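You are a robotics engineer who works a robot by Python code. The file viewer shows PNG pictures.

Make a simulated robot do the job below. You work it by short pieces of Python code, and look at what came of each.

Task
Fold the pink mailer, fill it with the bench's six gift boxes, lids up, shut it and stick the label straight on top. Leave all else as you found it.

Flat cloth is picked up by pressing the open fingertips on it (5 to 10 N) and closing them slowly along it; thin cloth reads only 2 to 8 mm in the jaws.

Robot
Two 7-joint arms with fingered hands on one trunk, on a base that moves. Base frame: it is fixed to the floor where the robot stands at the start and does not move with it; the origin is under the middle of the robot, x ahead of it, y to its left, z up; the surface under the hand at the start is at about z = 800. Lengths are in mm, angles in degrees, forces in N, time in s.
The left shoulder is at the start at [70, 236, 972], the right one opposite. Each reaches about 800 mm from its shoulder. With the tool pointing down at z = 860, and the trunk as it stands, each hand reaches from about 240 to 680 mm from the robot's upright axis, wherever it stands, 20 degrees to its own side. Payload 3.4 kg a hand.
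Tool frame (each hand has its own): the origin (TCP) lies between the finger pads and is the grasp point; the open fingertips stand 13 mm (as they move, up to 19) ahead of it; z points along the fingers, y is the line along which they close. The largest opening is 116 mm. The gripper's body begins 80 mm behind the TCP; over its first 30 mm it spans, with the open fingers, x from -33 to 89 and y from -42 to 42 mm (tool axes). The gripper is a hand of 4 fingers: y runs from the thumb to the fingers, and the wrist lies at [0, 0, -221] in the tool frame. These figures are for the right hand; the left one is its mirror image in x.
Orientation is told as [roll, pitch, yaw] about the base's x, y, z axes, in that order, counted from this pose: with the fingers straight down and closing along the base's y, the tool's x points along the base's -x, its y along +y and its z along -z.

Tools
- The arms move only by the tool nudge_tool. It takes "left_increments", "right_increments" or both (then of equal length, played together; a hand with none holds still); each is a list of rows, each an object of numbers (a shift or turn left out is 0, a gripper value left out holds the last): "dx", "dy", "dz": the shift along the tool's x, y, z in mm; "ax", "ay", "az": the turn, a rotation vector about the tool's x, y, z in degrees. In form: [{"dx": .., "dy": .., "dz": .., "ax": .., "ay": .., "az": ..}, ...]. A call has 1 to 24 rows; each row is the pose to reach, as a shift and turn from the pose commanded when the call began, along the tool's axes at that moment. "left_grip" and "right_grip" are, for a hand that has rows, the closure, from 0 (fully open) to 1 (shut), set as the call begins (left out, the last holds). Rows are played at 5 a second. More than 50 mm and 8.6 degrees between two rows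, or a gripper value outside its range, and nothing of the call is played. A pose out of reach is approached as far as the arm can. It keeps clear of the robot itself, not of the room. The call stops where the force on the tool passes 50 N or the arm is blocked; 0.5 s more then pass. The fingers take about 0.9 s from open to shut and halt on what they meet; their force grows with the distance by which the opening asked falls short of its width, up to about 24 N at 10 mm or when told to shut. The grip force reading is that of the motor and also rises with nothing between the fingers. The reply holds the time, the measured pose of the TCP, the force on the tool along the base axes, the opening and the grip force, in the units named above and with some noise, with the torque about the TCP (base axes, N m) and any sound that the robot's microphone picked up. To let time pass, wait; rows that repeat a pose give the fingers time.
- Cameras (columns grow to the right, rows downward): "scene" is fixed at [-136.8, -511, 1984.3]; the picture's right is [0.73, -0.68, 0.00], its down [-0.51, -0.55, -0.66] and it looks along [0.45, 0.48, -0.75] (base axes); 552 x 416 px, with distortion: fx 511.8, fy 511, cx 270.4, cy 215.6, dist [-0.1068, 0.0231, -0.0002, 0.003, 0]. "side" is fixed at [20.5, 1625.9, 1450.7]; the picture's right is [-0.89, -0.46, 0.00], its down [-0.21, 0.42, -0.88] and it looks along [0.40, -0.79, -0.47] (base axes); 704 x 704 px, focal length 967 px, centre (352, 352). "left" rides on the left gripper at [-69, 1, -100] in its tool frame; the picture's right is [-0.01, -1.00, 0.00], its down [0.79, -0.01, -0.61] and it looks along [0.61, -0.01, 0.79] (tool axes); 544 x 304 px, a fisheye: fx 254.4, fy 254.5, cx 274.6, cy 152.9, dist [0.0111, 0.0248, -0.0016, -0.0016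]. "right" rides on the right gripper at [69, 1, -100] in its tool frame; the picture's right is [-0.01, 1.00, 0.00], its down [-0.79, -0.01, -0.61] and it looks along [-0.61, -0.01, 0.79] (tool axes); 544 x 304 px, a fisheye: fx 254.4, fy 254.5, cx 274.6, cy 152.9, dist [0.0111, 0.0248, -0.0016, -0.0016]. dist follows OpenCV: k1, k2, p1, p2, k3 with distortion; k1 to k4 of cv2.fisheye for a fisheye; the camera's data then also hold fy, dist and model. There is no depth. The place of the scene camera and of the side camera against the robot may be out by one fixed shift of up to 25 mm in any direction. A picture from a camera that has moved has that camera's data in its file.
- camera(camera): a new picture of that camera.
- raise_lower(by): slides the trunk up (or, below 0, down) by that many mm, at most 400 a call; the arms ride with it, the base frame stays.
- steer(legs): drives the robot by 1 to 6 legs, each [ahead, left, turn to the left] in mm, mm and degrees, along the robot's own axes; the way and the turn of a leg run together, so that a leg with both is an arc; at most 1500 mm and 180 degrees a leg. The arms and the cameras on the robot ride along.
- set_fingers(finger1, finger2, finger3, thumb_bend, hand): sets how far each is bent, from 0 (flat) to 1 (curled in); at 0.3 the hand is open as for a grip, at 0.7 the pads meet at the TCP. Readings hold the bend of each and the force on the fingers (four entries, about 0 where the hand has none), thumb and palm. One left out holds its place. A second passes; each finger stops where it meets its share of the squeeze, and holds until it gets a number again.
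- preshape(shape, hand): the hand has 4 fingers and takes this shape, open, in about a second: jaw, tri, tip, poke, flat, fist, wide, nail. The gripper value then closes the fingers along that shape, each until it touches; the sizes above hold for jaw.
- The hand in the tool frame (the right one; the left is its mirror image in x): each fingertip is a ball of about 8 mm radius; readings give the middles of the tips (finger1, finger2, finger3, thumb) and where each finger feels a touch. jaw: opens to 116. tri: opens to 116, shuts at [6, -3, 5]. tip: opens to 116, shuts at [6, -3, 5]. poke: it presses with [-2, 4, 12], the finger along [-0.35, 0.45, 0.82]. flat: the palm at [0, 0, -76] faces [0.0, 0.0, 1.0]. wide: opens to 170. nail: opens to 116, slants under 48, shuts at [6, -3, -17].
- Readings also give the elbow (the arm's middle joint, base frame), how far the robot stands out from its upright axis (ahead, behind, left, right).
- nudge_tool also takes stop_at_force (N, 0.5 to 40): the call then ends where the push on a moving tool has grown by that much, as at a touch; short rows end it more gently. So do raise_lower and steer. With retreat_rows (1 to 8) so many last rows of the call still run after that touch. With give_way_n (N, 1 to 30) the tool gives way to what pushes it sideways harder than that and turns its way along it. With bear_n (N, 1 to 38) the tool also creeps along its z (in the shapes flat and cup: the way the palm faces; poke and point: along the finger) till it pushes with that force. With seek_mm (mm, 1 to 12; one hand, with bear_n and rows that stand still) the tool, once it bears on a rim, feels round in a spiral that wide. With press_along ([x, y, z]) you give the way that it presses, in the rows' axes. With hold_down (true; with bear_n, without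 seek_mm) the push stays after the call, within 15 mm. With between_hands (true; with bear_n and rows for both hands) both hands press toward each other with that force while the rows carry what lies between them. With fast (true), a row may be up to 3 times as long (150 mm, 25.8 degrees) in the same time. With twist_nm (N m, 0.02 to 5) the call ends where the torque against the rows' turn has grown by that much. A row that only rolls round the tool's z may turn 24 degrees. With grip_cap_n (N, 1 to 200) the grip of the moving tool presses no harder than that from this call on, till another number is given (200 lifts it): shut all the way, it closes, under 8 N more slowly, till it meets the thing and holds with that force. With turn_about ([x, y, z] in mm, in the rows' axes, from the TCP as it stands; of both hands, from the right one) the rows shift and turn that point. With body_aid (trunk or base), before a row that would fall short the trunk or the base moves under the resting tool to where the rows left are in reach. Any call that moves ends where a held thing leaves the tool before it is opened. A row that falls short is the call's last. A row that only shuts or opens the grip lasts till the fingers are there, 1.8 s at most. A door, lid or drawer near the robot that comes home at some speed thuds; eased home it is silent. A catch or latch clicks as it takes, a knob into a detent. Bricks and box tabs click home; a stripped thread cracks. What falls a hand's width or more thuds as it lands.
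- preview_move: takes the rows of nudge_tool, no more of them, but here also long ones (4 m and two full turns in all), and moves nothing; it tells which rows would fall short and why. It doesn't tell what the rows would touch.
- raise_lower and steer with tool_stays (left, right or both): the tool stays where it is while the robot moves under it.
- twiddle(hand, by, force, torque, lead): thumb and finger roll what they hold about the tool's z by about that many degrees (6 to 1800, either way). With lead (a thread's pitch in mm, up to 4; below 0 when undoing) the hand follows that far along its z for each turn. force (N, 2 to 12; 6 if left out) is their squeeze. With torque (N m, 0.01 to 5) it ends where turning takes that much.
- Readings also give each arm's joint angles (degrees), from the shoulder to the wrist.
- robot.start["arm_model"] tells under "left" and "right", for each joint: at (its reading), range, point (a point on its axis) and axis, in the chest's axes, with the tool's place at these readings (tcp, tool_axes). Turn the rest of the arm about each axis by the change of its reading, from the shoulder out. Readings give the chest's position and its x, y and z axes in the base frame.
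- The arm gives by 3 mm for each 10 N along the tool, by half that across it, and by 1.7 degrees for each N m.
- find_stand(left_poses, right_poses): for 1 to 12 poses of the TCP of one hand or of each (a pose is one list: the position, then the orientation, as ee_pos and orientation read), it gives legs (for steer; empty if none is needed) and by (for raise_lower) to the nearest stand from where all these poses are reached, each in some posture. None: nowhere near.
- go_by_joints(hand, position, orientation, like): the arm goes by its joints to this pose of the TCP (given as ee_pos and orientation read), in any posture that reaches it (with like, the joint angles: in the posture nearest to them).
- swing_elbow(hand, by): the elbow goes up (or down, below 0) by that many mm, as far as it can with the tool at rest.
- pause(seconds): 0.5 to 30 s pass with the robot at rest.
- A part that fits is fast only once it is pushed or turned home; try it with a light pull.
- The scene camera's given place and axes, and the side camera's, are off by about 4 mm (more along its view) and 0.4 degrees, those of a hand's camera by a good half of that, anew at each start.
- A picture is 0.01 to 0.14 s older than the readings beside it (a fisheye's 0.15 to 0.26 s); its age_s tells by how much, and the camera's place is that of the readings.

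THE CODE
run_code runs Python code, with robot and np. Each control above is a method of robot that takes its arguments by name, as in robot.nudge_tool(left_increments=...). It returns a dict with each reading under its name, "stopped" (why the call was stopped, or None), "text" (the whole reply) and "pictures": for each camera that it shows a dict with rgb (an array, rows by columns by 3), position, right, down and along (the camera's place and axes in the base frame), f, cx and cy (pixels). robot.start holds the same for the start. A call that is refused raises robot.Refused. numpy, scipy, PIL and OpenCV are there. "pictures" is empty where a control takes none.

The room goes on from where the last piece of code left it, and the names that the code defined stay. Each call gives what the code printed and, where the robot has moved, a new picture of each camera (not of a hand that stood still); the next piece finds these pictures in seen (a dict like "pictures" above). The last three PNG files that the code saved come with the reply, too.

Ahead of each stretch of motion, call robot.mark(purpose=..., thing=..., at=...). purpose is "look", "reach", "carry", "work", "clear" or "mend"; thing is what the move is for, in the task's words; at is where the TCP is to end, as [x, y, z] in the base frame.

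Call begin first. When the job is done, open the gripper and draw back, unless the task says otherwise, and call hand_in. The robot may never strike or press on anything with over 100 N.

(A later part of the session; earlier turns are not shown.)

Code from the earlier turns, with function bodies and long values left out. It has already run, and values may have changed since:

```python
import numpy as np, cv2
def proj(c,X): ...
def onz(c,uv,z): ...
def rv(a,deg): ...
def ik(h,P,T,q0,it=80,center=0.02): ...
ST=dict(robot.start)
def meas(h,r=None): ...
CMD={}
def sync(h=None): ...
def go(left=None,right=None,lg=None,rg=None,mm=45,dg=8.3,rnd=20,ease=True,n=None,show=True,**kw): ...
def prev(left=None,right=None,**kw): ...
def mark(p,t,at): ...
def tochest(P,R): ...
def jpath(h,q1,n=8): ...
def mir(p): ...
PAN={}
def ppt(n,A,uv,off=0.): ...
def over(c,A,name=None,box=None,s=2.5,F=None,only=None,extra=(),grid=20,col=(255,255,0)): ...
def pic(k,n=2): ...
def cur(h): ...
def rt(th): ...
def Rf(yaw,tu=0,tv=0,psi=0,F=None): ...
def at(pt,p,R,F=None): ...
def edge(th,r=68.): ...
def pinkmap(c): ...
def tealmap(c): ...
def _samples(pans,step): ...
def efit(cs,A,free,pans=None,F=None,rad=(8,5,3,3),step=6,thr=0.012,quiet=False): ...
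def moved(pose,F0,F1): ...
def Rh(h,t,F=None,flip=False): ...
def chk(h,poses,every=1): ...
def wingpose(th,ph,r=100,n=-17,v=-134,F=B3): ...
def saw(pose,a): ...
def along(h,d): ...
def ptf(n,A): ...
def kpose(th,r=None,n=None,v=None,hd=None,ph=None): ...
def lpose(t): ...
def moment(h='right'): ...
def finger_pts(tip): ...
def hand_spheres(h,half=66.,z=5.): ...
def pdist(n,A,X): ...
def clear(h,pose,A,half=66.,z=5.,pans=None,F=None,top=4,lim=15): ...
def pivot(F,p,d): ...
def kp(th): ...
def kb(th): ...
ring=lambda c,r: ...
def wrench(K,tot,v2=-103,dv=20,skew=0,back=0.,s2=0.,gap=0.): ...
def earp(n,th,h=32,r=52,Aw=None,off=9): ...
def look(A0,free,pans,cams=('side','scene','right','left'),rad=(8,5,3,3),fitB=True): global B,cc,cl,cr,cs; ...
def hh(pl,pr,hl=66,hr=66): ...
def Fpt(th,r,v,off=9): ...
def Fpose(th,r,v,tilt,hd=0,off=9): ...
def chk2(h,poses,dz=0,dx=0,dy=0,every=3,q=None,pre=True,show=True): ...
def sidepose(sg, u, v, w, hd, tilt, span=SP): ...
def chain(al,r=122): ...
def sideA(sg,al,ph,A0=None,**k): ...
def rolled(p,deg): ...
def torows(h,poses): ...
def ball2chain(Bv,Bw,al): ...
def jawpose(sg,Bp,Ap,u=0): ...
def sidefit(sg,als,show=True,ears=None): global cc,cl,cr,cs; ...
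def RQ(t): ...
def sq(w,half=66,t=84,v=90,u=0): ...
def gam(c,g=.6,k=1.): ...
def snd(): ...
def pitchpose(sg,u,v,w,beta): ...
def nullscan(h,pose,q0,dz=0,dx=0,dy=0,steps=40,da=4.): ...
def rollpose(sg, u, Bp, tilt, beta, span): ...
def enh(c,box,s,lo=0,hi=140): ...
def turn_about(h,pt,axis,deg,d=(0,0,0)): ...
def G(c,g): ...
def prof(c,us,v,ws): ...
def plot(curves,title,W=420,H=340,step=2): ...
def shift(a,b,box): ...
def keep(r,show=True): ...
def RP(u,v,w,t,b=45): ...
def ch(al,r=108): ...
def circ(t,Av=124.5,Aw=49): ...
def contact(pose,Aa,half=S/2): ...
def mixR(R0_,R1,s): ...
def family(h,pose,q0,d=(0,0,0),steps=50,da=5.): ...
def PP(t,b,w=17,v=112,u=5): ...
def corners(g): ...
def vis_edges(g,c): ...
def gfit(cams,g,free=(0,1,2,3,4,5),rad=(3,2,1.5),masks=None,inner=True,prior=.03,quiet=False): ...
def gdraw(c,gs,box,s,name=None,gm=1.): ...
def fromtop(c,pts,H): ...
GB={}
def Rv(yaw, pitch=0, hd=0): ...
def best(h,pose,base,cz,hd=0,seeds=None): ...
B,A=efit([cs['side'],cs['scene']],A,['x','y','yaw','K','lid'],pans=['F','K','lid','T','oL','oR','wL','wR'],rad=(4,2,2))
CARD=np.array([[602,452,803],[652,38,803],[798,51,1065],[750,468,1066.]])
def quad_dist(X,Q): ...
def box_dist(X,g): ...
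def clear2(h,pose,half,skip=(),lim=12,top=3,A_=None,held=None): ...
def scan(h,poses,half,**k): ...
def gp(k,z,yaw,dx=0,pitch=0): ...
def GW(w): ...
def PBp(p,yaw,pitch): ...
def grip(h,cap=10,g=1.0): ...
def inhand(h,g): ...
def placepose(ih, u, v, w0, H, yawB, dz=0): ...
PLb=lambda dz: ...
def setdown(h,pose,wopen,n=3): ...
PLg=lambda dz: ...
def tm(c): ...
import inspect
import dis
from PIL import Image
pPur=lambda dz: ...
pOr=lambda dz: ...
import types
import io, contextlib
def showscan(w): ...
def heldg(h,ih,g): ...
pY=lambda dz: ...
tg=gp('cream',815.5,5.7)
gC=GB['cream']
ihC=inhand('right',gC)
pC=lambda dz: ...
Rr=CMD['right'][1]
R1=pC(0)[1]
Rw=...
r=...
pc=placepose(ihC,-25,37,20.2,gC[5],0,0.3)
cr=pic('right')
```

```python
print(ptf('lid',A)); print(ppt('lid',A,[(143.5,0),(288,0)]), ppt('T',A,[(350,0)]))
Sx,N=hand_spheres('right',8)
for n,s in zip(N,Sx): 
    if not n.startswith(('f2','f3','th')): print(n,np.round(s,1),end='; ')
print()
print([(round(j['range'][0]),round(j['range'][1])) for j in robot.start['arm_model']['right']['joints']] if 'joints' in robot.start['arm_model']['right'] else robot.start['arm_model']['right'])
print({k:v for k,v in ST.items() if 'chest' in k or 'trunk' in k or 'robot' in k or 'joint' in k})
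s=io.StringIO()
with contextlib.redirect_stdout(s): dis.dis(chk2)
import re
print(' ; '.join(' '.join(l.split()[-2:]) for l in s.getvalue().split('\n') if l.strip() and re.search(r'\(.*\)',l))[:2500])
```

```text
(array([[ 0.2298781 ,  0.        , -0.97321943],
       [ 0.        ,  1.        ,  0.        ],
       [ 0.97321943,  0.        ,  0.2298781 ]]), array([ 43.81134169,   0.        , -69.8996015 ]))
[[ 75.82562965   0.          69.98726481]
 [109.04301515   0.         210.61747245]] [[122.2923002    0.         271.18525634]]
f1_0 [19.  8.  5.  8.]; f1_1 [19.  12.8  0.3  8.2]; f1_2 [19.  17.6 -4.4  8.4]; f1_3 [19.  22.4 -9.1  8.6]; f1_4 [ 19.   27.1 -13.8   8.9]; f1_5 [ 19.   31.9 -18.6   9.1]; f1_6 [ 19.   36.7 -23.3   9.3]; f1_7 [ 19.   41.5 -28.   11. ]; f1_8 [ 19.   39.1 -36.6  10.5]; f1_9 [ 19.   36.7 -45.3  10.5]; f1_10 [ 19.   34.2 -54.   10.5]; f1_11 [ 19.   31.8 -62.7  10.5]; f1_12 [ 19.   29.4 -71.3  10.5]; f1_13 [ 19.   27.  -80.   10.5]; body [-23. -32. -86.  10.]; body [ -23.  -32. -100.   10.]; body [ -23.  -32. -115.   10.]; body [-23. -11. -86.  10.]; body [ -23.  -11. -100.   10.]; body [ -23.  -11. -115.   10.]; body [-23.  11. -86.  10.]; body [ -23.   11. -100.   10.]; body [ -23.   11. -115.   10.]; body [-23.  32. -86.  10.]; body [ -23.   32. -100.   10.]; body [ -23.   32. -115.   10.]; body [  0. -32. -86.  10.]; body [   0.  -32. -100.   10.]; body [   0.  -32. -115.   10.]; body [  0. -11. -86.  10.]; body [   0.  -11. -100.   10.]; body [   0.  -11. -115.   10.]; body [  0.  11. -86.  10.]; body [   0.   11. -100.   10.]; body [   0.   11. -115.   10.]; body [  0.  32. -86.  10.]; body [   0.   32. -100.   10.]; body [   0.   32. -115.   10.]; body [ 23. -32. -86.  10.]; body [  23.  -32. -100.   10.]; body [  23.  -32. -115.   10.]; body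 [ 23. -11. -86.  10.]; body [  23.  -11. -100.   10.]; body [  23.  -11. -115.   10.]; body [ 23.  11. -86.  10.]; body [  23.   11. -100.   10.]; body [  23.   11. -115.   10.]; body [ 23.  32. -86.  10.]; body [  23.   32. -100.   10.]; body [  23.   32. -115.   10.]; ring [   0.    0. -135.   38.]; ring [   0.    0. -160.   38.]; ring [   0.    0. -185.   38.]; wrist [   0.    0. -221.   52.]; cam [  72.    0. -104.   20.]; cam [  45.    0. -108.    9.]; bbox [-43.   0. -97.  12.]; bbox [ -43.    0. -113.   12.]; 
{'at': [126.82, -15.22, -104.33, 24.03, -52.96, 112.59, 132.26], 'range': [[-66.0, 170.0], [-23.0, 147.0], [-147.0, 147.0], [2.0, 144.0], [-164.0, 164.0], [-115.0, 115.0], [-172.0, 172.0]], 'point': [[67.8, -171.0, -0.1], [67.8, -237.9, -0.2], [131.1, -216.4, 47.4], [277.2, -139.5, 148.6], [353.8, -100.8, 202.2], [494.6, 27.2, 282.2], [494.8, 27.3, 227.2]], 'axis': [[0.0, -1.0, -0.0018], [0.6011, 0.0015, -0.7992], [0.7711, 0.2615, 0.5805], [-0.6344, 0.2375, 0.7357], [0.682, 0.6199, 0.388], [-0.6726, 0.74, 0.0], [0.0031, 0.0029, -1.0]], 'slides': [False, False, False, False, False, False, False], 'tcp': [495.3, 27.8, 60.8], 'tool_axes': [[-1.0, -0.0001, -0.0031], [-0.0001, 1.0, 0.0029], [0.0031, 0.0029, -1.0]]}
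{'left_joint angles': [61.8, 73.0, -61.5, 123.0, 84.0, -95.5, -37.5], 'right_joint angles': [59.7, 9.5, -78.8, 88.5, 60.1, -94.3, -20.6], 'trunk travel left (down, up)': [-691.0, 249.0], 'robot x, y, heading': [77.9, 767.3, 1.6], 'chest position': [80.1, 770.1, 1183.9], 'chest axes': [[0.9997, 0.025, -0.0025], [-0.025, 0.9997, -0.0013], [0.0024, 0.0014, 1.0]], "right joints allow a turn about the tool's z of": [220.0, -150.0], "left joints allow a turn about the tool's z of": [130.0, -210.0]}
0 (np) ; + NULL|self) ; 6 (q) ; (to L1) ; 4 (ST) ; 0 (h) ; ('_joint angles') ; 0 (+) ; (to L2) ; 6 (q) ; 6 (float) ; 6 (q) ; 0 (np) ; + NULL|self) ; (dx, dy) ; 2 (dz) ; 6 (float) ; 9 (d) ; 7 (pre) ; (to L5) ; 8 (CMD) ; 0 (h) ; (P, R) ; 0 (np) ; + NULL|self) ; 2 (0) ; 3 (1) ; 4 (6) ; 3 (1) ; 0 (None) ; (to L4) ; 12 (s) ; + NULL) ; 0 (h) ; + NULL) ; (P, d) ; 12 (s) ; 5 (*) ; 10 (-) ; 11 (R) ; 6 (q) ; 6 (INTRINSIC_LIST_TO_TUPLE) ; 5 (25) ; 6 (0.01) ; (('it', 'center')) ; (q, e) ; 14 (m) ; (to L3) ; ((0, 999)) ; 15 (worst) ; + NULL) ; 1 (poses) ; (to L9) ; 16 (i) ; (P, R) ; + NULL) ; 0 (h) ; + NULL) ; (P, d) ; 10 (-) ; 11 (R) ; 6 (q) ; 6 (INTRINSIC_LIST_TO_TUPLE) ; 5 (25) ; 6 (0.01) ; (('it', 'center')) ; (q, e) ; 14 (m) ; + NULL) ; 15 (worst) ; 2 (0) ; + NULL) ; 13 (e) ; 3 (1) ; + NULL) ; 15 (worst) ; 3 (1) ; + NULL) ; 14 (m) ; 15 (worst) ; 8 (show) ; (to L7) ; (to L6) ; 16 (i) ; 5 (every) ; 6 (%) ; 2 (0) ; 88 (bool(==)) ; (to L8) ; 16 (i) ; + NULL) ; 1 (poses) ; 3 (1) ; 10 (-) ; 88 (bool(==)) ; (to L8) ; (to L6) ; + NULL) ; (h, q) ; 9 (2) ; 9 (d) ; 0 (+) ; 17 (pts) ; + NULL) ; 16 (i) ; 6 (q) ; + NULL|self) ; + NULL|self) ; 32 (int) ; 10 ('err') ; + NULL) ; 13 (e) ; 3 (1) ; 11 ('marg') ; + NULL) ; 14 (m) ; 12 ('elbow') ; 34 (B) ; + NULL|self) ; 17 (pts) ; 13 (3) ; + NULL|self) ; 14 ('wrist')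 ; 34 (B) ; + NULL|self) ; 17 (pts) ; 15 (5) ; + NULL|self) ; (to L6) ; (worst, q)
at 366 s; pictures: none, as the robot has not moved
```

```python
HG=np.array([75.8,0,70.]); ev=np.array([0,1.,0])
def dn(ph):
    a=np.radians(ph); return np.array([-np.cos(a),0,np.sin(a)]),np.array([-np.sin(a),0,-np.cos(a)])
def mkpose(h,c,z,k):
    x=k if h=='right' else -k; R=np.c_[x,np.cross(z,x),z]
    return (B.w(c-5*z),B.R@R)
def wpose(h,ph,al,s0=100,t0=34,ga=45,back=0):
    d,n=dn(ph); sg=1 if h=='left' else -1; a=np.radians(al); g=np.radians(ga)
    et=np.cos(a)*sg*ev+np.sin(a)*n; c=HG+s0*d+sg*105.5*ev+t0*et
    z=-(np.sin(g)*d+np.cos(g)*et); k=-np.cos(g)*d+np.sin(g)*et
    return mkpose(h,c-back*z,z,k)
def Tpose(ph,be,l0=34,v0=-68,de=45,back=0):
    d,n=dn(ph); b=np.radians(be); g=np.radians(de); e=np.cos(b)*d+np.sin(b)*n
    c=HG+144.5*d+l0*e+v0*ev; z=-(np.cos(g)*e-np.sin(g)*ev); k=-np.sin(g)*e-np.cos(g)*ev
    return mkpose('right',c-back*z,z,k)
def lerp_path(P,n=4):
    out=[]
    for a,b in zip(P[:-1],P[1:]):
        for s in np.linspace(0,1,n+1)[1:]: out.append((a[0]+(b[0]-a[0])*s,mixR(a[1],b[1],s)))
    return out
ph0=103.3
def seqs(de=45,ga=45,phe=42):
    Rr=CMD['right'][1]
    R=lerp_path([CMD['right'],(B.w(np.array([-25,30,120.])),Rr),(B.w(np.array([0,-90,260.])),Rr),Tpose(ph0,0,de=de,back=60),Tpose(ph0,0,de=de)])
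    R+=[Tpose(ph0,b,de=de) for b in range(10,101,10)]
    R+=lerp_path([R[-1],Tpose(ph0,80,de=de,back=60),wpose('right',ph0,15,ga=ga,back=70),wpose('right',ph0,15,ga=ga)])
    R+=[wpose('right',ph0,a,ga=ga) for a in range(22,93,10)]+[wpose('right',p,92,ga=ga) for p in np.linspace(ph0,phe,7)[1:]]
    L=lerp_path([CMD['left'],wpose('left',ph0,2,ga=ga,back=60),wpose('left',ph0,2,ga=ga)])
    L+=[wpose('left',ph0,a,ga=ga) for a in range(12,93,10)]+[wpose('left',p,92,ga=ga) for p in np.linspace(ph0,phe,7)[1:]]
    return L,R
L,R=seqs()
print('right'); chk2('right',R,every=3)
print('left'); chk2('left',L,every=2)
```

```text
right
0 [ 76  11 -93  90  76 -85 -16] err 0.0 marg 30 elbow [-131. -248.  315.] wrist [-24.  36. 278.]
3 [ 86  12 -93  94  86 -86 -14] err 0.0 marg 29 elbow [-124. -256.  364.] wrist [-24.  31. 341.]
6 [102  28 -92 100 101 -92 -24] err 0.0 marg 23 elbow [-153. -325.  434.] wrist [ -5. -59. 446.]
9 [ 95  41 -81  89 108 -83 -86] err 0.0 marg 32 elbow [-184. -377.  407.] wrist [  50. -193.  475.]
12 [  84   20  -60   42  112 -100 -152] err 0.0 marg 15 elbow [-136. -296.  370.] wrist [ 161. -260.  430.]
15 [  77   20  -56   50  108  -96 -148] err 0.0 marg 19 elbow [-138. -294.  342.] wrist [ 154. -228.  399.]
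18 [  63   38  -49   91   96  -73 -151] err 0.0 marg 21 elbow [-196. -371.  296.] wrist [  53. -228.  396.]
21 [  49   53  -49  114   82  -44 -159] err 0.0 marg 13 elbow [-262. -417.  278.] wrist [ -32. -228.  344.]
24 [  48   62  -68  120   30   -6 -134] err 0.0 marg 24 elbow [-296. -440.  291.] wrist [ -80. -228.  255.]
27 [  51   70  -72  124    6   -3 -107] err 0.0 marg 20 elbow [-317. -455.  316.] wrist [ -99. -249.  264.]
30 [ 139   62 -146  123   -6    8  -45] err 73.5 marg 1 elbow [-304. -443.  476.] wrist [ -74. -268.  381.]
33 [ 102   48 -109   73  -37   72   28] err 0.0 marg 38 elbow [-211. -404.  416.] wrist [  86. -341.  386.]
36 [ 88  47 -93  75 -49  70  34] err 0.0 marg 45 elbow [-202. -398.  374.] wrist [  87. -305.  347.]
39 [ 85  54 -90  94 -66  56  62] err 0.0 marg 50 elbow [-229. -420.  368.] wrist [  36. -270.  347.]
42 [  87   55  -90  114 -104   56  122] err 0.0 marg 30 elbow [-234. -424.  373.] wrist [ -31. -197.  363.]
45 [  79   40  -81  116 -127   85  162] err 0.0 marg 10 elbow [-183. -373.  344.] wrist [-53. -99. 368.]
48 [  60   50  -91  142 -163   87  171] err 101.7 marg 1 elbow [-241. -406.  283.] wrist [-198. -104.  270.]
51 [  71   62 -134  143 -163   99  171] err 384.3 marg 1 elbow [-285. -444.  316.] wrist [-283. -175.  173.]
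left
0 [ 74  75 -73 118  92 -82 -62] err 0.0 marg 26 elbow [-228.  516.  365.] wrist [ -5. 309. 383.]
2 [  69   64  -65   96  111  -77 -117] err 0.0 marg 38 elbow [-189.  490.  344.] wrist [ 75. 341. 377.]
4 [  64   48  -54   77  113  -87 -143] err 0.0 marg 28 elbow [-146.  440.  311.] wrist [135. 331. 356.]
6 [  59   45  -50   78  109  -85 -142] err 0.0 marg 30 elbow [-145.  430.  291.] wrist [131. 310. 335.]
8 [  53   49  -48   90  103  -77 -128] err 0.0 marg 38 elbow [-164.  446.  282.] wrist [ 96. 295. 332.]
10 [ 52  57 -50 108  89 -66 -98] err 0.0 marg 36 elbow [-186.  473.  294.] wrist [ 36. 270. 347.]
12 [ 56  57 -56 120  69 -67 -63] err 0.0 marg 24 elbow [-182.  473.  302.] wrist [-13. 225. 358.]
14 [ 63  50 -65 124  53 -81 -33] err 0.0 marg 20 elbow [-151.  444.  306.] wrist [-44. 165. 366.]
16 [ 76  38 -78 119  50 -95  -7] err 0.0 marg 20 elbow [-110.  396.  332.] wrist [-53.  99. 368.]
18 [ 76  39 -96 135  21 -99  11] err 0.0 marg 9 elbow [-114.  401.  327.] wrist [-149.   99.  304.]
20 [  56   37 -104  134  -23 -107   10] err 0.0 marg 8 elbow [-144.  392.  248.] wrist [-216.   99.  211.]
22 [ 23  36 -91 118 -70 -95   8] err 0.0 marg 20 elbow [-243.  397.  164.] wrist [-247.   99.  100.]
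at 366 s; pictures: none, as the robot has not moved
```

```python
def run(h,poses,d=(0,0,0),q=None):
    q=np.array(ST[h+'_joint angles'],float) if q is None else np.array(q,float); d=np.array(d,float)
    P,Rr=CMD[h]; out=[]
    for s in np.linspace(0,1,5)[1:]:
        q,e,m=ik(h,*tochest(P-d*s,Rr),q,it=25,center=0.01)
    for P,Rr in poses:
        q,e,m=ik(h,*tochest(P-d,Rr),q,it=25,center=0.01); out.append((e,m,q.copy()))
    return max(o[0] for o in out),min(o[1] for o in out),min(abs(o[2][5]) for o in out),out
import time; t0=time.time()
for de in (0,15,25,70,90):
    L,R=seqs(de=de); R=lerp_path([CMD['right']]+R,2)
    for d in [(0,0,0),(0,0,-100),(-100,0,0),(-100,0,-100),(0,0,100)]:
        e,m,s6,o=run('right',R,d); print(de,d,'err',round(e,1),'marg',round(m),'min|q6|',round(s6), o[-1][2].round())
print(time.time()-t0)
```

```text
0 (0, 0, 0) err 24.4 marg 1 min|q6| 67 [ 16.  45. -80. 121. -73. -75.  13.]
0 (0, 0, -100) err 759.5 marg 1 min|q6| 66 [ 165.  -22.  -95.    3.   76.  -96. -171.]
0 (-100, 0, 0) err 106.6 marg 1 min|q6| 65 [ 29.  40. -77. 108. -62. -66.  16.]
0 (-100, 0, -100) err 839.3 marg 1 min|q6| 69 [ 168.  -22.  -91.    3.   79.  -99. -171.]
0 (0, 0, 100) err 12.0 marg 1 min|q6| 59 [  6.  35. -74.  98. -86. -69.  28.]
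15 (0, 0, 0) err 18.6 marg 1 min|q6| 56 [ 16.  45. -80. 121. -73. -75.  13.]
15 (0, 0, -100) err 765.1 marg 1 min|q6| 67 [ 165.  -22.  -95.    3.   76.  -97. -171.]
15 (-100, 0, 0) err 95.6 marg 2 min|q6| 43 [ 29.  40. -78. 108. -62. -66.  16.]
15 (-100, 0, -100) err 115.5 marg 1 min|q6| 48 [ 46.  47. -84. 125. -44. -75.   7.]
15 (0, 0, 100) err 0.0 marg 8 min|q6| 46 [  6.  35. -74.  98. -86. -69.  28.]
25 (0, 0, 0) err 0.4 marg 1 min|q6| 38 [ 16.  45. -80. 121. -73. -75.  13.]
25 (0, 0, -100) err 40.2 marg 1 min|q6| 44 [ 35.  50. -89. 139. -57. -86.   1.]
25 (-100, 0, 0) err 81.8 marg 1 min|q6| 25 [ 29.  40. -78. 108. -62. -66.  16.]
25 (-100, 0, -100) err 107.1 marg 1 min|q6| 31 [ 46.  47. -84. 125. -44. -75.   7.]
25 (0, 0, 100) err 0.0 marg 10 min|q6| 30 [  6.  35. -74.  98. -86. -69.  28.]
70 (0, 0, 0) err 73.6 marg 1 min|q6| 67 [ 16.  45. -80. 121. -73. -75.  13.]
70 (0, 0, -100) err 56.5 marg 1 min|q6| 74 [ 35.  50. -89. 139. -57. -86.   1.]
70 (-100, 0, 0) err 85.2 marg 1 min|q6| 66 [ 29.  40. -77. 108. -62. -66.  16.]
70 (-100, 0, -100) err 69.5 marg 1 min|q6| 75 [ 46.  47. -84. 125. -44. -75.   7.]
70 (0, 0, 100) err 92.1 marg 1 min|q6| 59 [  6.  35. -74.  98. -86. -69.  28.]
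90 (0, 0, 0) err 82.5 marg 1 min|q6| 56 [ 16.  45. -80. 121. -73. -75.  13.]
90 (0, 0, -100) err 66.5 marg 1 min|q6| 64 [ 35.  50. -89. 139. -57. -86.   1.]
90 (-100, 0, 0) err 123.0 marg 1 min|q6| 66 [ 29.  40. -77. 108. -62. -66.  16.]
90 (-100, 0, -100) err 95.5 marg 1 min|q6| 75 [ 46.  47. -84. 125. -44. -75.   7.]
90 (0, 0, 100) err 102.5 marg 1 min|q6| 49 [  6.  35. -74.  98. -86. -69.  28.]
68.00925207138062
at 366 s; pictures: none, as the robot has not moved
```

```python
def lidpush(ph,s=95,v=45,pitch=0,up_=0):
    d,n=dn(ph); c=HG+s*d-(9.25+up_)*n+v*ev
    R=Rv(180+B.yaw,0) if pitch==0 else rv((0,1,0),0)@Rv(180+B.yaw,0)
    Rb=B.R.T@R
    # ball pair nearest the robot: tool x=-19 for the left hand
    return (B.w(c-Rb@np.array([-19,0,5.])),R)
print(Rv(180+B.yaw,0).round(2), PBp([0,0,0],0,45)[1].round(2))
for dz in (100,150):
    L,R=seqs(de=20)
    L+=lerp_path([L[-1],wpose('left',42,92,back=70),lidpush(42,up_=50),lidpush(42),lidpush(20),lidpush(0)],3)
    for h,P in (('right',R),('left',L)):
        e,m,s6,o=run(h,lerp_path([CMD[h]]+P,2),(0,0,dz)); print(dz,h,'err',round(e,1),'marg',round(m),'min|q6|',round(s6))
        for i in range(1,len(o),6): print('   ',i//2,o[i][2].round().astype(int),round(o[i][1]))
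```

```text
[[ 0.99  0.12  0.  ]
 [ 0.12 -0.99  0.  ]
 [ 0.    0.   -1.  ]] [[-0.7  -0.12  0.7 ]
 [-0.08  0.99  0.08]
 [-0.71  0.   -0.71]]
100 right err 0.0 marg 9 min|q6| 39
    0 [ 59   8 -90  79  61 -80 -22] 31
    3 [ 70  11 -92  87  70 -83 -18] 32
    6 [ 87  28 -93 100  87 -86 -23] 29
    9 [ 89  31 -87  83  99 -86 -87] 29
    12 [  87    8  -76   33  100  -99 -156] 16
    15 [  81    9  -76   40   98  -95 -153] 19
    18 [  77   37  -79   94   80  -68 -132] 40
    21 [  68   50  -86  119   33  -49 -109] 25
    24 [ 39  50 -78 119 -33 -42 -86] 25
    27 [ 32  54 -73 125 -33 -43 -89] 19
    30 [  53   65  -74  130   30  -41 -107] 14
    33 [  60   44  -59   69  109  -81 -149] 23
    36 [  52   36  -49   69   98  -80 -148] 24
    39 [  44   43  -50   88   87  -66 -122] 49
    42 [ 45  48 -58 109  55 -62 -68] 35
    45 [ 51  36 -69 111  31 -84 -26] 31
    48 [ 29  44 -78 125 -25 -74  -5] 19
    51 [  6  35 -74  98 -86 -69  28] 46
100 left err 8.6 marg 1 min|q6| 58
    0 [ 57  72 -72 115  81 -71 -63] 29
    3 [  53   45  -51   70  108  -83 -153] 19
    6 [  46   38  -44   71   99  -83 -152] 20
    9 [  37   47  -43   93   89  -66 -123] 49
    12 [ 36  52 -51 114  56 -60 -69] 30
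    15 [ 44  40 -63 118  30 -84 -26] 26
    18 [ 42  38 -82 125  -6 -91  -1] 19
    21 [  6  31 -73 108 -70 -78  10] 36
    24 [ -9  25 -67  97 -97 -77  22] 38
    27 [  6   1 -37 118 -16 -98 -52] 17
    30 [ 61  19 -72  86  62 -95 -24] 20
    33 [ 71  22 -91  90  72 -82 -16] 33
    36 [ 68  22 -93  90  69 -79 -15] 36
150 right err 0.0 marg 12 min|q6| 34
    0 [ 52   5 -88  70  55 -77 -27] 28
    3 [ 60   9 -89  81  61 -82 -22] 32
    6 [ 78  28 -91  98  79 -85 -24] 30
    9 [ 82  31 -86  82  94 -82 -88] 33
    12 [  82    7  -75   31   97  -96 -158] 14
    15 [  76    7  -74   35   94  -91 -157] 15
    18 [  71   36  -80   92   76  -63 -134] 38
    21 [  61   48  -86  114   25  -45 -107] 30
    24 [ 30  46 -75 110 -44 -38 -81] 34
    27 [ 23  50 -69 117 -44 -38 -84] 27
    30 [  46   62  -75  125   20  -36 -104] 19
    33 [  56   41  -59   64  108  -78 -155] 17
    36 [  48   33  -48   62   95  -78 -154] 18
    39 [  40   40  -49   82   85  -63 -128] 44
    42 [ 37  45 -57 104  50 -57 -71] 40
    45 [ 40  33 -64 107  22 -80 -31] 35
    48 [ 17  40 -70 116 -33 -65  -5] 28
    51 [  4  28 -72  84 -93 -68  37] 47
150 left err 0.0 marg 6 min|q6| 53
    0 [ 51  69 -73 110  76 -65 -65] 34
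    3 [  49   41  -50   64  105  -82 -159] 13
    6 [  43   34  -43   63   96  -81 -158] 14
    9 [  32   43  -42   87   86  -63 -129] 43
    12 [ 29  49 -50 109  51 -56 -72] 35
    15 [ 32  36 -57 113  21 -79 -32] 31
    18 [ 23  34 -70 117 -18 -83  -8] 27
    21 [  1  26 -69  96 -77 -73  18] 42
    24 [ -7  20 -68  82 -99 -79  32] 36
    27 [  5   6 -40 112 -14 -90 -46] 25
    30 [ 51  16 -65  81  51 -95 -30] 20
    33 [ 61  20 -85  84  63 -81 -20] 34
    36 [ 59  20 -89  83  62 -77 -19] 38
at 366 s; pictures: none, as the robot has not moved
```

```python
sync()
mark('clear','lift the hand out of the mailer',CMD['right'][0]+[0,0,120])
r=keep(robot.raise_lower(by=120)); sync()
print(r['stopped'],B.l(CMD['right'][0]),B.l(CMD['left'][0]),ST['chest position'])
cs=pic('scene',3); cd=pic('side',3); cr=pic('right'); cl=pic('left')
over(cr,A,'o1.png',s=2); over(cl,A,'o2.png',s=2); over(cs,A,'o3.png',box=(90,30,230,180),s=6)
```

```text
t=367.7 stop=None
  l pos [467.6, 1063.9, 1069.6] ori [0.1, -0.1, -173.8] F [-0.6, 0.4, 0.2] w 60.4 gf 0.0
  r pos [491.2, 812.4, 955.7] ori [-0.3, 0.3, 6.8] F [0.6, 0.1, -0.6] w 56.0 gf 0.1
None [-25.07775723  37.04894596 155.7       ] [-18.91597864 289.57863231 269.6       ] [80.9, 769.5, 1303.0]
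at 368 s; pictures: scene, right, left, side, o1.png, o2.png, o3.png
```

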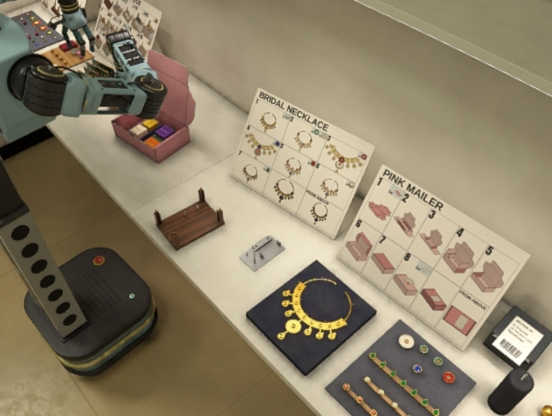

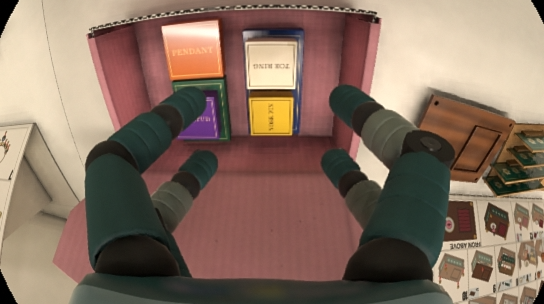

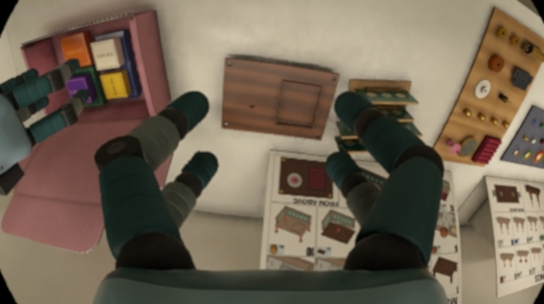

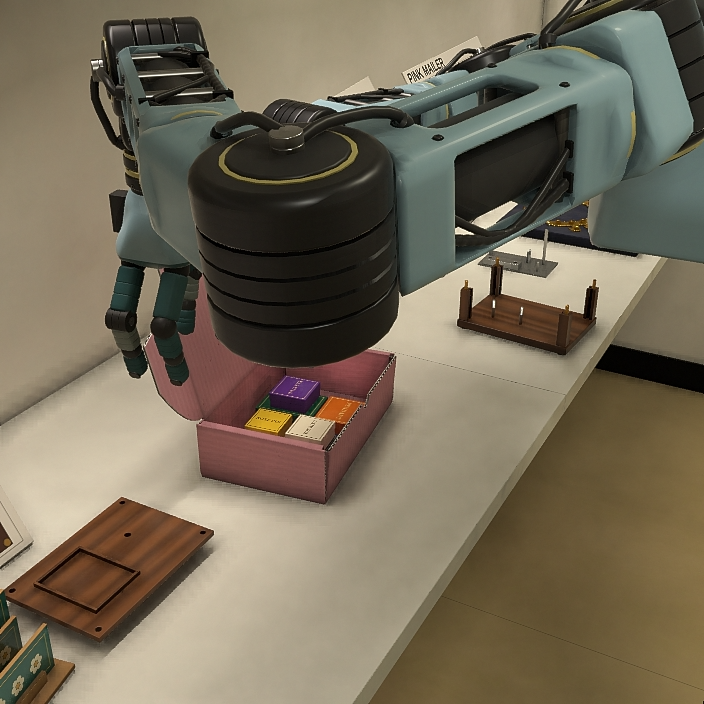

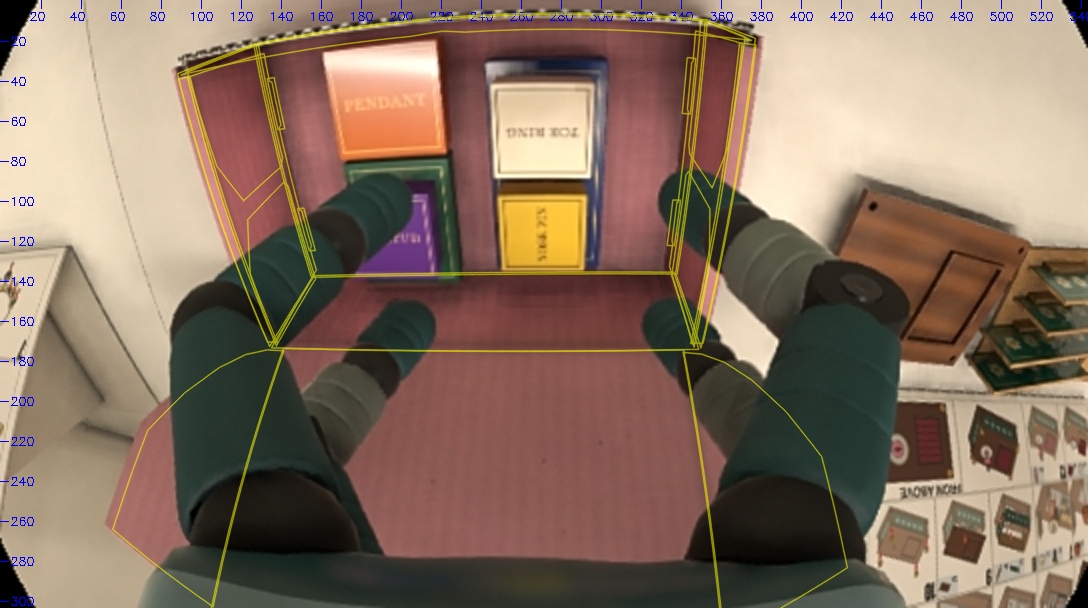

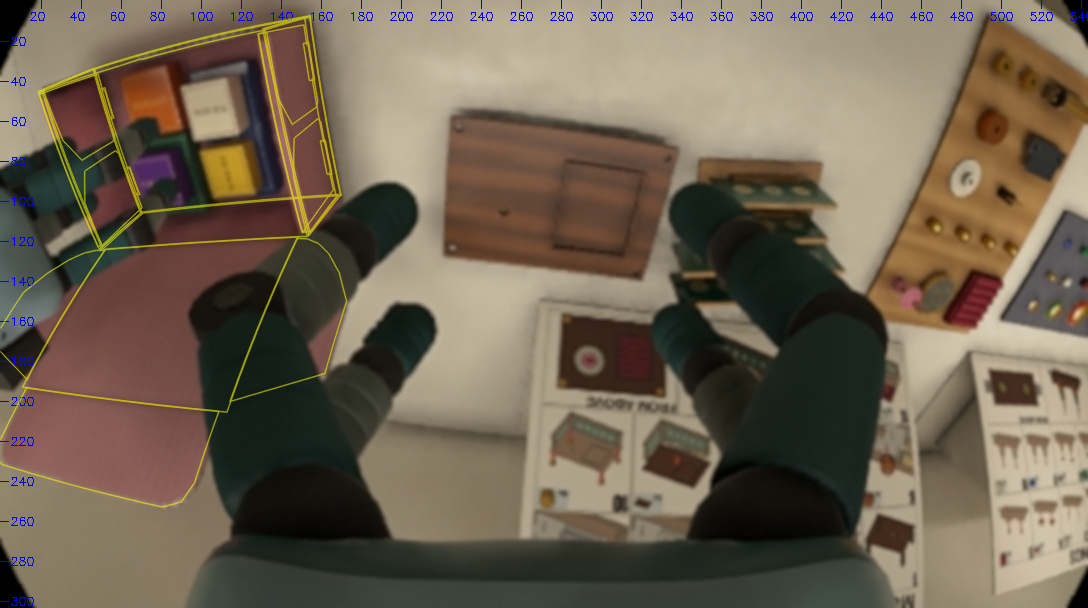

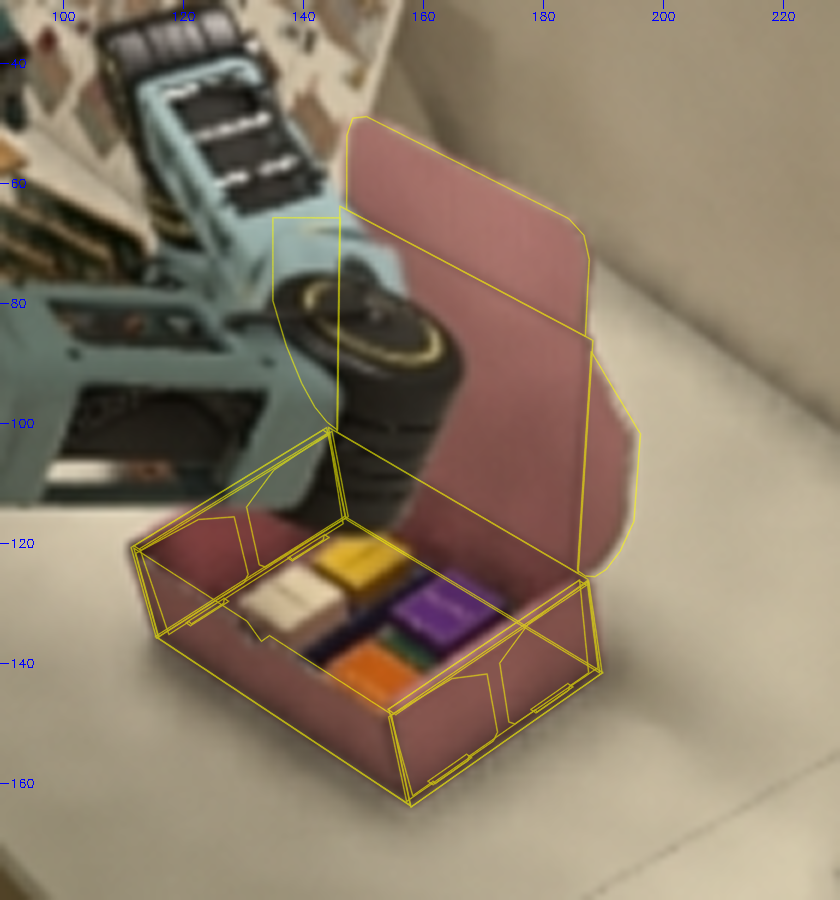

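```python
res=efit([cr,cl,cs],A,['lid','T','wR','wL'],pans=['lid','T','wR','wL'],rad=(4,3,2))
print(res)
c0=onz(cl,(270,149),803); print('left card corner',c0,B.l(c0), onz(cl,(450,170),803))
print(CARD)
```

```text
fit {'lid': -13.1, 'T': 6.0, 'wR': 26.5, 'wL': 1.4} n [21, 50, 91] med 0.26
(<Fr object at 0x7fa4c57d2210>, {'K': np.float64(88.89916438262149), 'lid': np.float64(-13.141784406152238), 'wR': np.float64(26.53826970634176), 'wL': np.float64(1.4463213395616692), 'T': np.float64(6.037033480397756), 'ekL': 90, 'ekR': 90, 'F': np.float64(90.13625768130966), 'efL': 90, 'efR': 90, 'oR': 90, 'sR': 90.0, 'iR': 90.0, 'oL': 90, 'sL': 90.0, 'iL': 90.0})
left card corner [ 667.98782572 1080.80765432  803.        ] [182.06912444 282.78615038   3.        ] [ 677.48525488 1495.8213507   803.        ]
[[ 602.  452.  803.]
 [ 652.   38.  803.]
 [ 798.   51. 1065.]
 [ 750.  468. 1066.]]
at 368 s; pictures: none, as the robot has not moved
```

```python
A['lid']=-12.6; A['T']=3.0; A['wL']=1.6; A['wR']=17
ph0=180-A['K']-A['lid']; print(ph0)
Tp=lambda b,back=0: Tpose(ph0,b,de=20,back=back)
Rr=CMD['right'][1]; RT=Tp(3)[1]
Rw=[(B.w(np.array([-5,-20,260.])),mixR(Rr,RT,0.25)),(B.w(np.array([60,-80,312.])),mixR(Rr,RT,0.7)),Tp(3,62)]
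Lw=[wpose('left',ph0,1.6,back=100),wpose('left',ph0,1.6,back=55)]
print(B.l(Rw[-1][0]),B.l(Lw[-1][0]))
showscan(scan('right',Rw+[Tp(3)],26,lim=25)); showscan(scan('left',Lw+[wpose('left',ph0,1.6)],26,lim=25))
prev(left=Lw+[wpose('left',ph0,1.6)],right=Rw+[Tp(3)]+[Tp(b) for b in range(10,101,10)])
e,m,s6,o=run('right',lerp_path([CMD['right']]+Rw+[Tp(3)]+[Tp(b) for b in range(10,101,10)],2)); print(e,m,s6,[x[2].round().astype(int).tolist() for x in o[1::3]])
```

```text
103.7008356173785
[128.02867373 -90.9153496  305.66163883] [107.46079386 181.89660936 208.87918941]
{'T': (16.7, 'f3_0', 3)}
{'wL': (16.7, 'th_0', 2), 'lid': (23.6, 'f3_0', 2)}
25 rows; every row is in reach
left fingertips at the last pose, as now bent (base frame): [[558.0, 936.0, 965.0], [569.0, 910.0, 991.0], [642.0, 921.0, 973.0], [631.0, 947.0, 947.0]]
right fingertips at the last pose, as now bent (base frame): [[610.0, 702.0, 977.0], [593.0, 736.0, 978.0], [597.0, 736.0, 1050.0], [614.0, 703.0, 1049.0]]
6.188422212537355e-13 18.80064857605305 39.12247926560048 [[84, 25, -88, 100, 87, -85, -43], [86, 24, -80, 66, 102, -90, -127], [79, 13, -77, 46, 98, -90, -151], [77, 25, -77, 72, 91, -79, -142], [75, 36, -80, 93, 79, -66, -133], [72, 44, -84, 108, 59, -55, -122], [66, 49, -86, 117, 31, -48, -108], [52, 50, -84, 120, -2, -45, -97], [36, 48, -77, 116, -36, -41, -84]]
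at 368 s; pictures: scene, side
```

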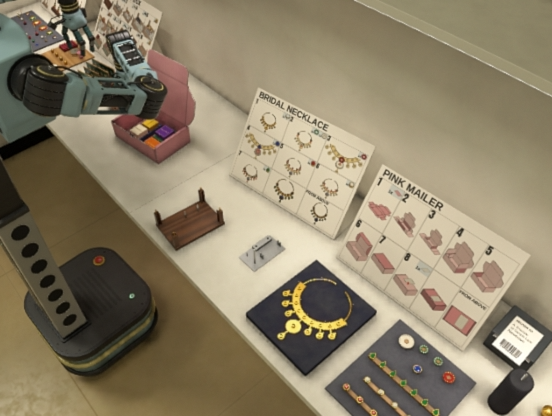

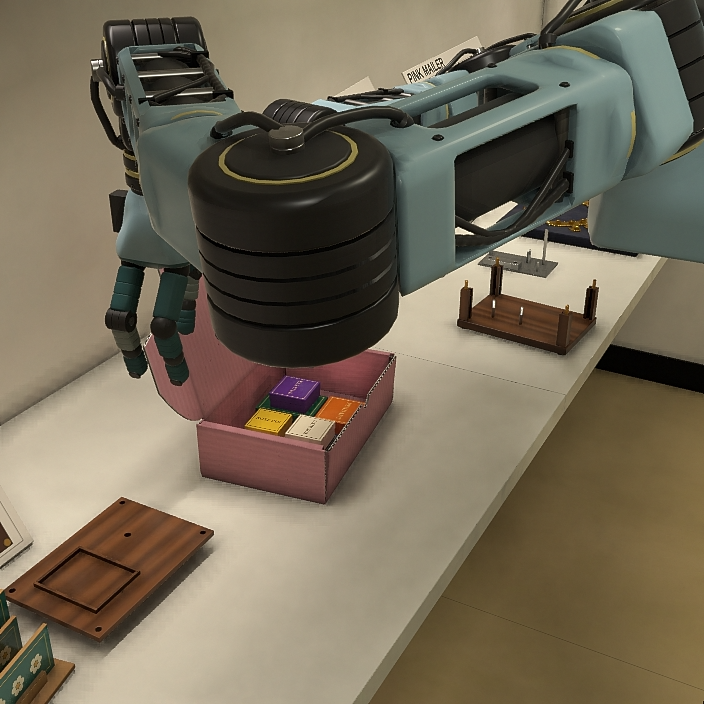

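```python
def ray(c,uv):
    p=onz(c,uv,800.); o=np.array(c['position'],float); d=p-o; return o,d/np.linalg.norm(d)
for uv in [(356,1),(450,48),(550,95)]:
    o,d=ray(cs,uv)
    print(uv,[ (o+d*(x-o[0])/d[0]).round().tolist() for x in (600,700,780,860)])
for uv in [(0,0),(100,0),(300,0),(500,0)]:
    o,d=ray(cd,uv); print('side',uv,[(o+d*(x-o[0])/d[0]).round().tolist() for x in (700,860)])
Image.fromarray(cs['rgb'][:130,300:]).resize((1260,650),Image.LANCZOS).save('s.png')
```

```text
Traceback (most recent call last):
  File "code229", line 3, in ray
    p=onz(c,uv,800.); o=np.array(c['position'],float); d=p-o; return o,d/np.linalg.norm(d)
  File "code229", line 3, in ray
    p=onz(c,uv,800.); o=np.array(c['position'],float); d=p-o; return o,d/np.linalg.norm(d)
  File "code229", line 3, in ray
    p=onz(c,uv,800.); o=np.array(c['position'],float); d=p-o; return o,d/np.linalg.norm(d)
RecursionError: maximum recursion depth exceeded
at 368 s; pictures: none, as the robot has not moved
```

```python
def names(f):
    s=io.StringIO()
    with contextlib.redirect_stdout(s): dis.dis(f)
    return ' ; '.join(' '.join(l.split()[0:1]+l.split()[-2:]) for l in s.getvalue().split('\n') if l.strip())
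print(names(onz)); print(); print(names(proj)[:3000]); print()
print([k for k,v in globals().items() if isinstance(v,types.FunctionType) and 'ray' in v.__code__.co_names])
print({k:(v if k!='rgb' else None) for k,v in cs.items()}); print({k:(v if k!='rgb' else None) for k,v in cr.items()}); print({k:(v if k!='rgb' else None) for k,v in cd.items()})
```

```text
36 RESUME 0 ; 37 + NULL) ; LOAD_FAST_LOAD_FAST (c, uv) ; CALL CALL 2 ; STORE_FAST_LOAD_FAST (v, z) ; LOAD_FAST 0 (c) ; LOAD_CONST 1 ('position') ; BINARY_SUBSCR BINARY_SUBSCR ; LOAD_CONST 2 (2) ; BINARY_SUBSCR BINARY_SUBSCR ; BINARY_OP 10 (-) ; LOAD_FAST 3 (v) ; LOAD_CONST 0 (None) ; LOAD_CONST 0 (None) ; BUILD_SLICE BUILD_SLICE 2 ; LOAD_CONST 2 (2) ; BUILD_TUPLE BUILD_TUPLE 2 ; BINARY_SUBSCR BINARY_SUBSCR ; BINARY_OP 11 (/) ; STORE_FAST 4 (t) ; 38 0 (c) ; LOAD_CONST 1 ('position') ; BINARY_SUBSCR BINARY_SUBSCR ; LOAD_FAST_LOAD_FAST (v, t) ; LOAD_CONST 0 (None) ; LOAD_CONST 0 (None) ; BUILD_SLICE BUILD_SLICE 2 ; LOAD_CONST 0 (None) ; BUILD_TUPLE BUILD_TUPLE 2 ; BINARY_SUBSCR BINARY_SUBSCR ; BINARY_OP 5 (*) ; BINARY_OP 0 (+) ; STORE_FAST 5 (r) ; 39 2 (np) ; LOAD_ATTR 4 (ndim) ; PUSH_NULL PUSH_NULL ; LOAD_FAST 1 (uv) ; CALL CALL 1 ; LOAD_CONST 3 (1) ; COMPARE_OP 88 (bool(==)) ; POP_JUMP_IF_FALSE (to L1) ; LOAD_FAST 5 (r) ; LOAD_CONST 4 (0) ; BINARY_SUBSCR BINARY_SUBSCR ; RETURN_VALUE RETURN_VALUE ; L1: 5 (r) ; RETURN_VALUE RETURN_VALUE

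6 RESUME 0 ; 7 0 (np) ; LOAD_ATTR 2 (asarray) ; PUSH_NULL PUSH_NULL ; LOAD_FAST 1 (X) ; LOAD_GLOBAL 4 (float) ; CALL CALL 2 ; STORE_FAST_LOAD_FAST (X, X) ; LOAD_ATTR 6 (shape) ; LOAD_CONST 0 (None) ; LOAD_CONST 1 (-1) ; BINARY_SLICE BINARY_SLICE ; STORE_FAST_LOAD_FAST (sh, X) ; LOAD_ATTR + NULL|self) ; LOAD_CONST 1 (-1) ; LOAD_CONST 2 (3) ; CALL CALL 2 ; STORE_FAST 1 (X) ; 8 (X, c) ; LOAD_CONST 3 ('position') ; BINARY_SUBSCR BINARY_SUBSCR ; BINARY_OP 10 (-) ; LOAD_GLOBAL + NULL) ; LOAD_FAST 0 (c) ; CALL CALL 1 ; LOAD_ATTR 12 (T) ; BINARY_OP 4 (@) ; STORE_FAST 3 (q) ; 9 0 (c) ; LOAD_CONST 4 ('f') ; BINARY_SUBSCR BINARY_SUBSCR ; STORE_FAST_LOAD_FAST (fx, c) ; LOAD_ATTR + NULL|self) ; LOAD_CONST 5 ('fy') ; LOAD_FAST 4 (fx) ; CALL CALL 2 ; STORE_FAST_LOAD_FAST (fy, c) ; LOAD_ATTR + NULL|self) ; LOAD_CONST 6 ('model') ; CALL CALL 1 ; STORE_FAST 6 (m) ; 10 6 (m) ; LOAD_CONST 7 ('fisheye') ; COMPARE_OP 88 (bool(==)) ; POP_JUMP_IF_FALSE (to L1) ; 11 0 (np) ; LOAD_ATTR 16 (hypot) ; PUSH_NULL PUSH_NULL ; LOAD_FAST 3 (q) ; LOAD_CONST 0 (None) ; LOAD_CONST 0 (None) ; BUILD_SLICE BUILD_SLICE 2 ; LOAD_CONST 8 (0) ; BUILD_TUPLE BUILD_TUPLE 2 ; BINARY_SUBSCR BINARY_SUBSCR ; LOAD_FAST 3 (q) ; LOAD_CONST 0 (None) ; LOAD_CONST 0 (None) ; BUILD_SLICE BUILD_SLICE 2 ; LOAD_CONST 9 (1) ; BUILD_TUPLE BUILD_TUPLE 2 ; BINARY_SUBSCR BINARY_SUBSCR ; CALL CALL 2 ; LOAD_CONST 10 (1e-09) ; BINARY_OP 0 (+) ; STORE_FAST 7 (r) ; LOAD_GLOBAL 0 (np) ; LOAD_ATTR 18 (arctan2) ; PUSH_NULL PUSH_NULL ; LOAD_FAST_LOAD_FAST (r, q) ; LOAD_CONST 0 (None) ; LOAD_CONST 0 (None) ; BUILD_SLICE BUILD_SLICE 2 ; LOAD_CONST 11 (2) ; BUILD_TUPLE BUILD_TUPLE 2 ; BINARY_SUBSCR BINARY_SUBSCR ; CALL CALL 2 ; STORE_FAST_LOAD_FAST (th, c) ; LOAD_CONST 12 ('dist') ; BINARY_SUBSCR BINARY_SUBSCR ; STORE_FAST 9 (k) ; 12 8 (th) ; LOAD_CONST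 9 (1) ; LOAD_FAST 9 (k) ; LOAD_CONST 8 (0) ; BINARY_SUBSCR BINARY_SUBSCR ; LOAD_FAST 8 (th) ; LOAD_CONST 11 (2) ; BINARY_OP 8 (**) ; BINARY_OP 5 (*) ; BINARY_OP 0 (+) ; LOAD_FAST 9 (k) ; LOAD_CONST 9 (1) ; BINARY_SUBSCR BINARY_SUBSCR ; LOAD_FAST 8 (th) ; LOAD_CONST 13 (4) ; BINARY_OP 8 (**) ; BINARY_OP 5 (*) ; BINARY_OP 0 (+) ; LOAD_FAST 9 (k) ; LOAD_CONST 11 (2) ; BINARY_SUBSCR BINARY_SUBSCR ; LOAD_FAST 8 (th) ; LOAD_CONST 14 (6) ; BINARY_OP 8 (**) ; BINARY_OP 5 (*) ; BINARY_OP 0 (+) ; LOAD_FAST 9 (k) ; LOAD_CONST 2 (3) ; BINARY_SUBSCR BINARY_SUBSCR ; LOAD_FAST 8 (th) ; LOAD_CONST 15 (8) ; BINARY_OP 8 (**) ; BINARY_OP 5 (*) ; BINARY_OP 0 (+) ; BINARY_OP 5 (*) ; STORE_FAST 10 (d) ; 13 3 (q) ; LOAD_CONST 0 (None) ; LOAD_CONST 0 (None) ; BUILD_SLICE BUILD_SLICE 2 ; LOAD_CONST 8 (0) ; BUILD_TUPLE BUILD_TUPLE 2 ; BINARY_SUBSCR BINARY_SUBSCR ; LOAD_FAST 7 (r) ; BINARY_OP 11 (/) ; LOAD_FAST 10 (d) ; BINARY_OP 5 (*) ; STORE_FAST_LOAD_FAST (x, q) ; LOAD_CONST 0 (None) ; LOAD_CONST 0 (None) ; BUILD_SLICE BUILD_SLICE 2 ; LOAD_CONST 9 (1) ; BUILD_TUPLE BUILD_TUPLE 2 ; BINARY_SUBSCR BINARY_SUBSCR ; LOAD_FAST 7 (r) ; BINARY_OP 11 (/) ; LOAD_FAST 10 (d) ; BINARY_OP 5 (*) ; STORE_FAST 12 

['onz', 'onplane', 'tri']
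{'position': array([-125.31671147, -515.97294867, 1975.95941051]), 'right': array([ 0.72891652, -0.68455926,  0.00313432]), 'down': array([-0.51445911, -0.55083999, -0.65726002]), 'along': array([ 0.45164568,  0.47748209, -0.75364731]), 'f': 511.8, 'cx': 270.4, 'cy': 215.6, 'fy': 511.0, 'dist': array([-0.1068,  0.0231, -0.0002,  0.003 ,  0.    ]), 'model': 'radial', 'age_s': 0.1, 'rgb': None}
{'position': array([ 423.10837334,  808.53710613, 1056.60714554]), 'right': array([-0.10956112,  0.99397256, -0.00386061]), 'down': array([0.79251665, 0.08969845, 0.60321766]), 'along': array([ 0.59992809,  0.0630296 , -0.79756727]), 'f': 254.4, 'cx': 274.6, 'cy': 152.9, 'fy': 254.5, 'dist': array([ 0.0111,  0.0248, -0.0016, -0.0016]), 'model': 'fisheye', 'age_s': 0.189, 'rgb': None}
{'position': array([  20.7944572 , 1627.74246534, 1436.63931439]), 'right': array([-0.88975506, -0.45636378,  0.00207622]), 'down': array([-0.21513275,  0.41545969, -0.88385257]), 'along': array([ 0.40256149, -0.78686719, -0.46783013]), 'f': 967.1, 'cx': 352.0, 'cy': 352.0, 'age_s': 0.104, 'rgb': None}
at 368 s; pictures: none, as the robot has not moved
```

```python
import cv2
def ray(c,uv):
    uv=np.asarray(uv,float).reshape(-1,2); fx=c['f']; fy=c.get('fy',fx); m=c.get('model')
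    x=(uv[:,0]-c['cx'])/fx; y=(uv[:,1]-c['cy'])/fy
    if m=='fisheye':
        d=np.hypot(x,y)+1e-12; th=d.copy(); k=c['dist']
        for _ in range(20):
            f=th*(1+k[0]*th**2+k[1]*th**4+k[2]*th**6+k[3]*th**8)-d
            th-=f/(1+3*k[0]*th**2+5*k[1]*th**4+7*k[2]*th**6+9*k[3]*th**8)
        q=np.c_[x/d*np.sin(th),y/d*np.sin(th),np.cos(th)]
    else:
        if m=='radial':
            p=cv2.undistortPointsIter(np.c_[x,y].reshape(-1,1,2),np.eye(3),np.array(c['dist'],float),None,None,(cv2.TERM_CRITERIA_COUNT,40,0)).reshape(-1,2); x,y=p[:,0],p[:,1]
        q=np.c_[x,y,np.ones_like(x)]
    v=q@np.array([c['right'],c['down'],c['along']]); return v/np.linalg.norm(v,axis=1)[:,None]
for c in (cs,cd,cr): print(proj(c,onz(c,(100,50),850)))
for uv in [(356,1),(450,48),(550,95)]:
    o=cs['position']; d=ray(cs,uv)[0]
    print(uv,[ (o+d*(x-o[0])/d[0]).round().tolist() for x in (600,700,780,860)])
for uv in [(0,0),(100,0),(300,0),(500,0)]:
    o=cd['position']; d=ray(cd,uv)[0]; print('side',uv,[(o+d*(x-o[0])/d[0]).round().tolist() for x in (700,860)])
Image.fromarray(cs['rgb'][:130,300:]).resize((1260,650),Image.LANCZOS).save('s.png')
```

```text
[99.99309683 49.96460822]
[99.99500464 49.98840796]
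[100.  50.]
(356, 1) [[600.0, 28.0, 1547.0], [700.0, 103.0, 1487.0], [780.0, 163.0, 1440.0], [860.0, 223.0, 1393.0]]
(450, 48) [[600.0, -174.0, 1540.0], [700.0, -127.0, 1480.0], [780.0, -89.0, 1432.0], [860.0, -52.0, 1384.0]]
(550, 95) [[600.0, -350.0, 1542.0], [700.0, -327.0, 1482.0], [780.0, -309.0, 1434.0], [860.0, -291.0, 1386.0]]
side (0, 0) [[700.0, 976.0, 1313.0], [860.0, 823.0, 1283.0]]
side (100, 0) [[700.0, 847.0, 1297.0], [860.0, 663.0, 1264.0]]
side (300, 0) [[700.0, 454.0, 1249.0], [860.0, 178.0, 1205.0]]
side (500, 0) [[700.0, -358.0, 1149.0], [860.0, -826.0, 1082.0]]
at 368 s; pictures: s.png
```

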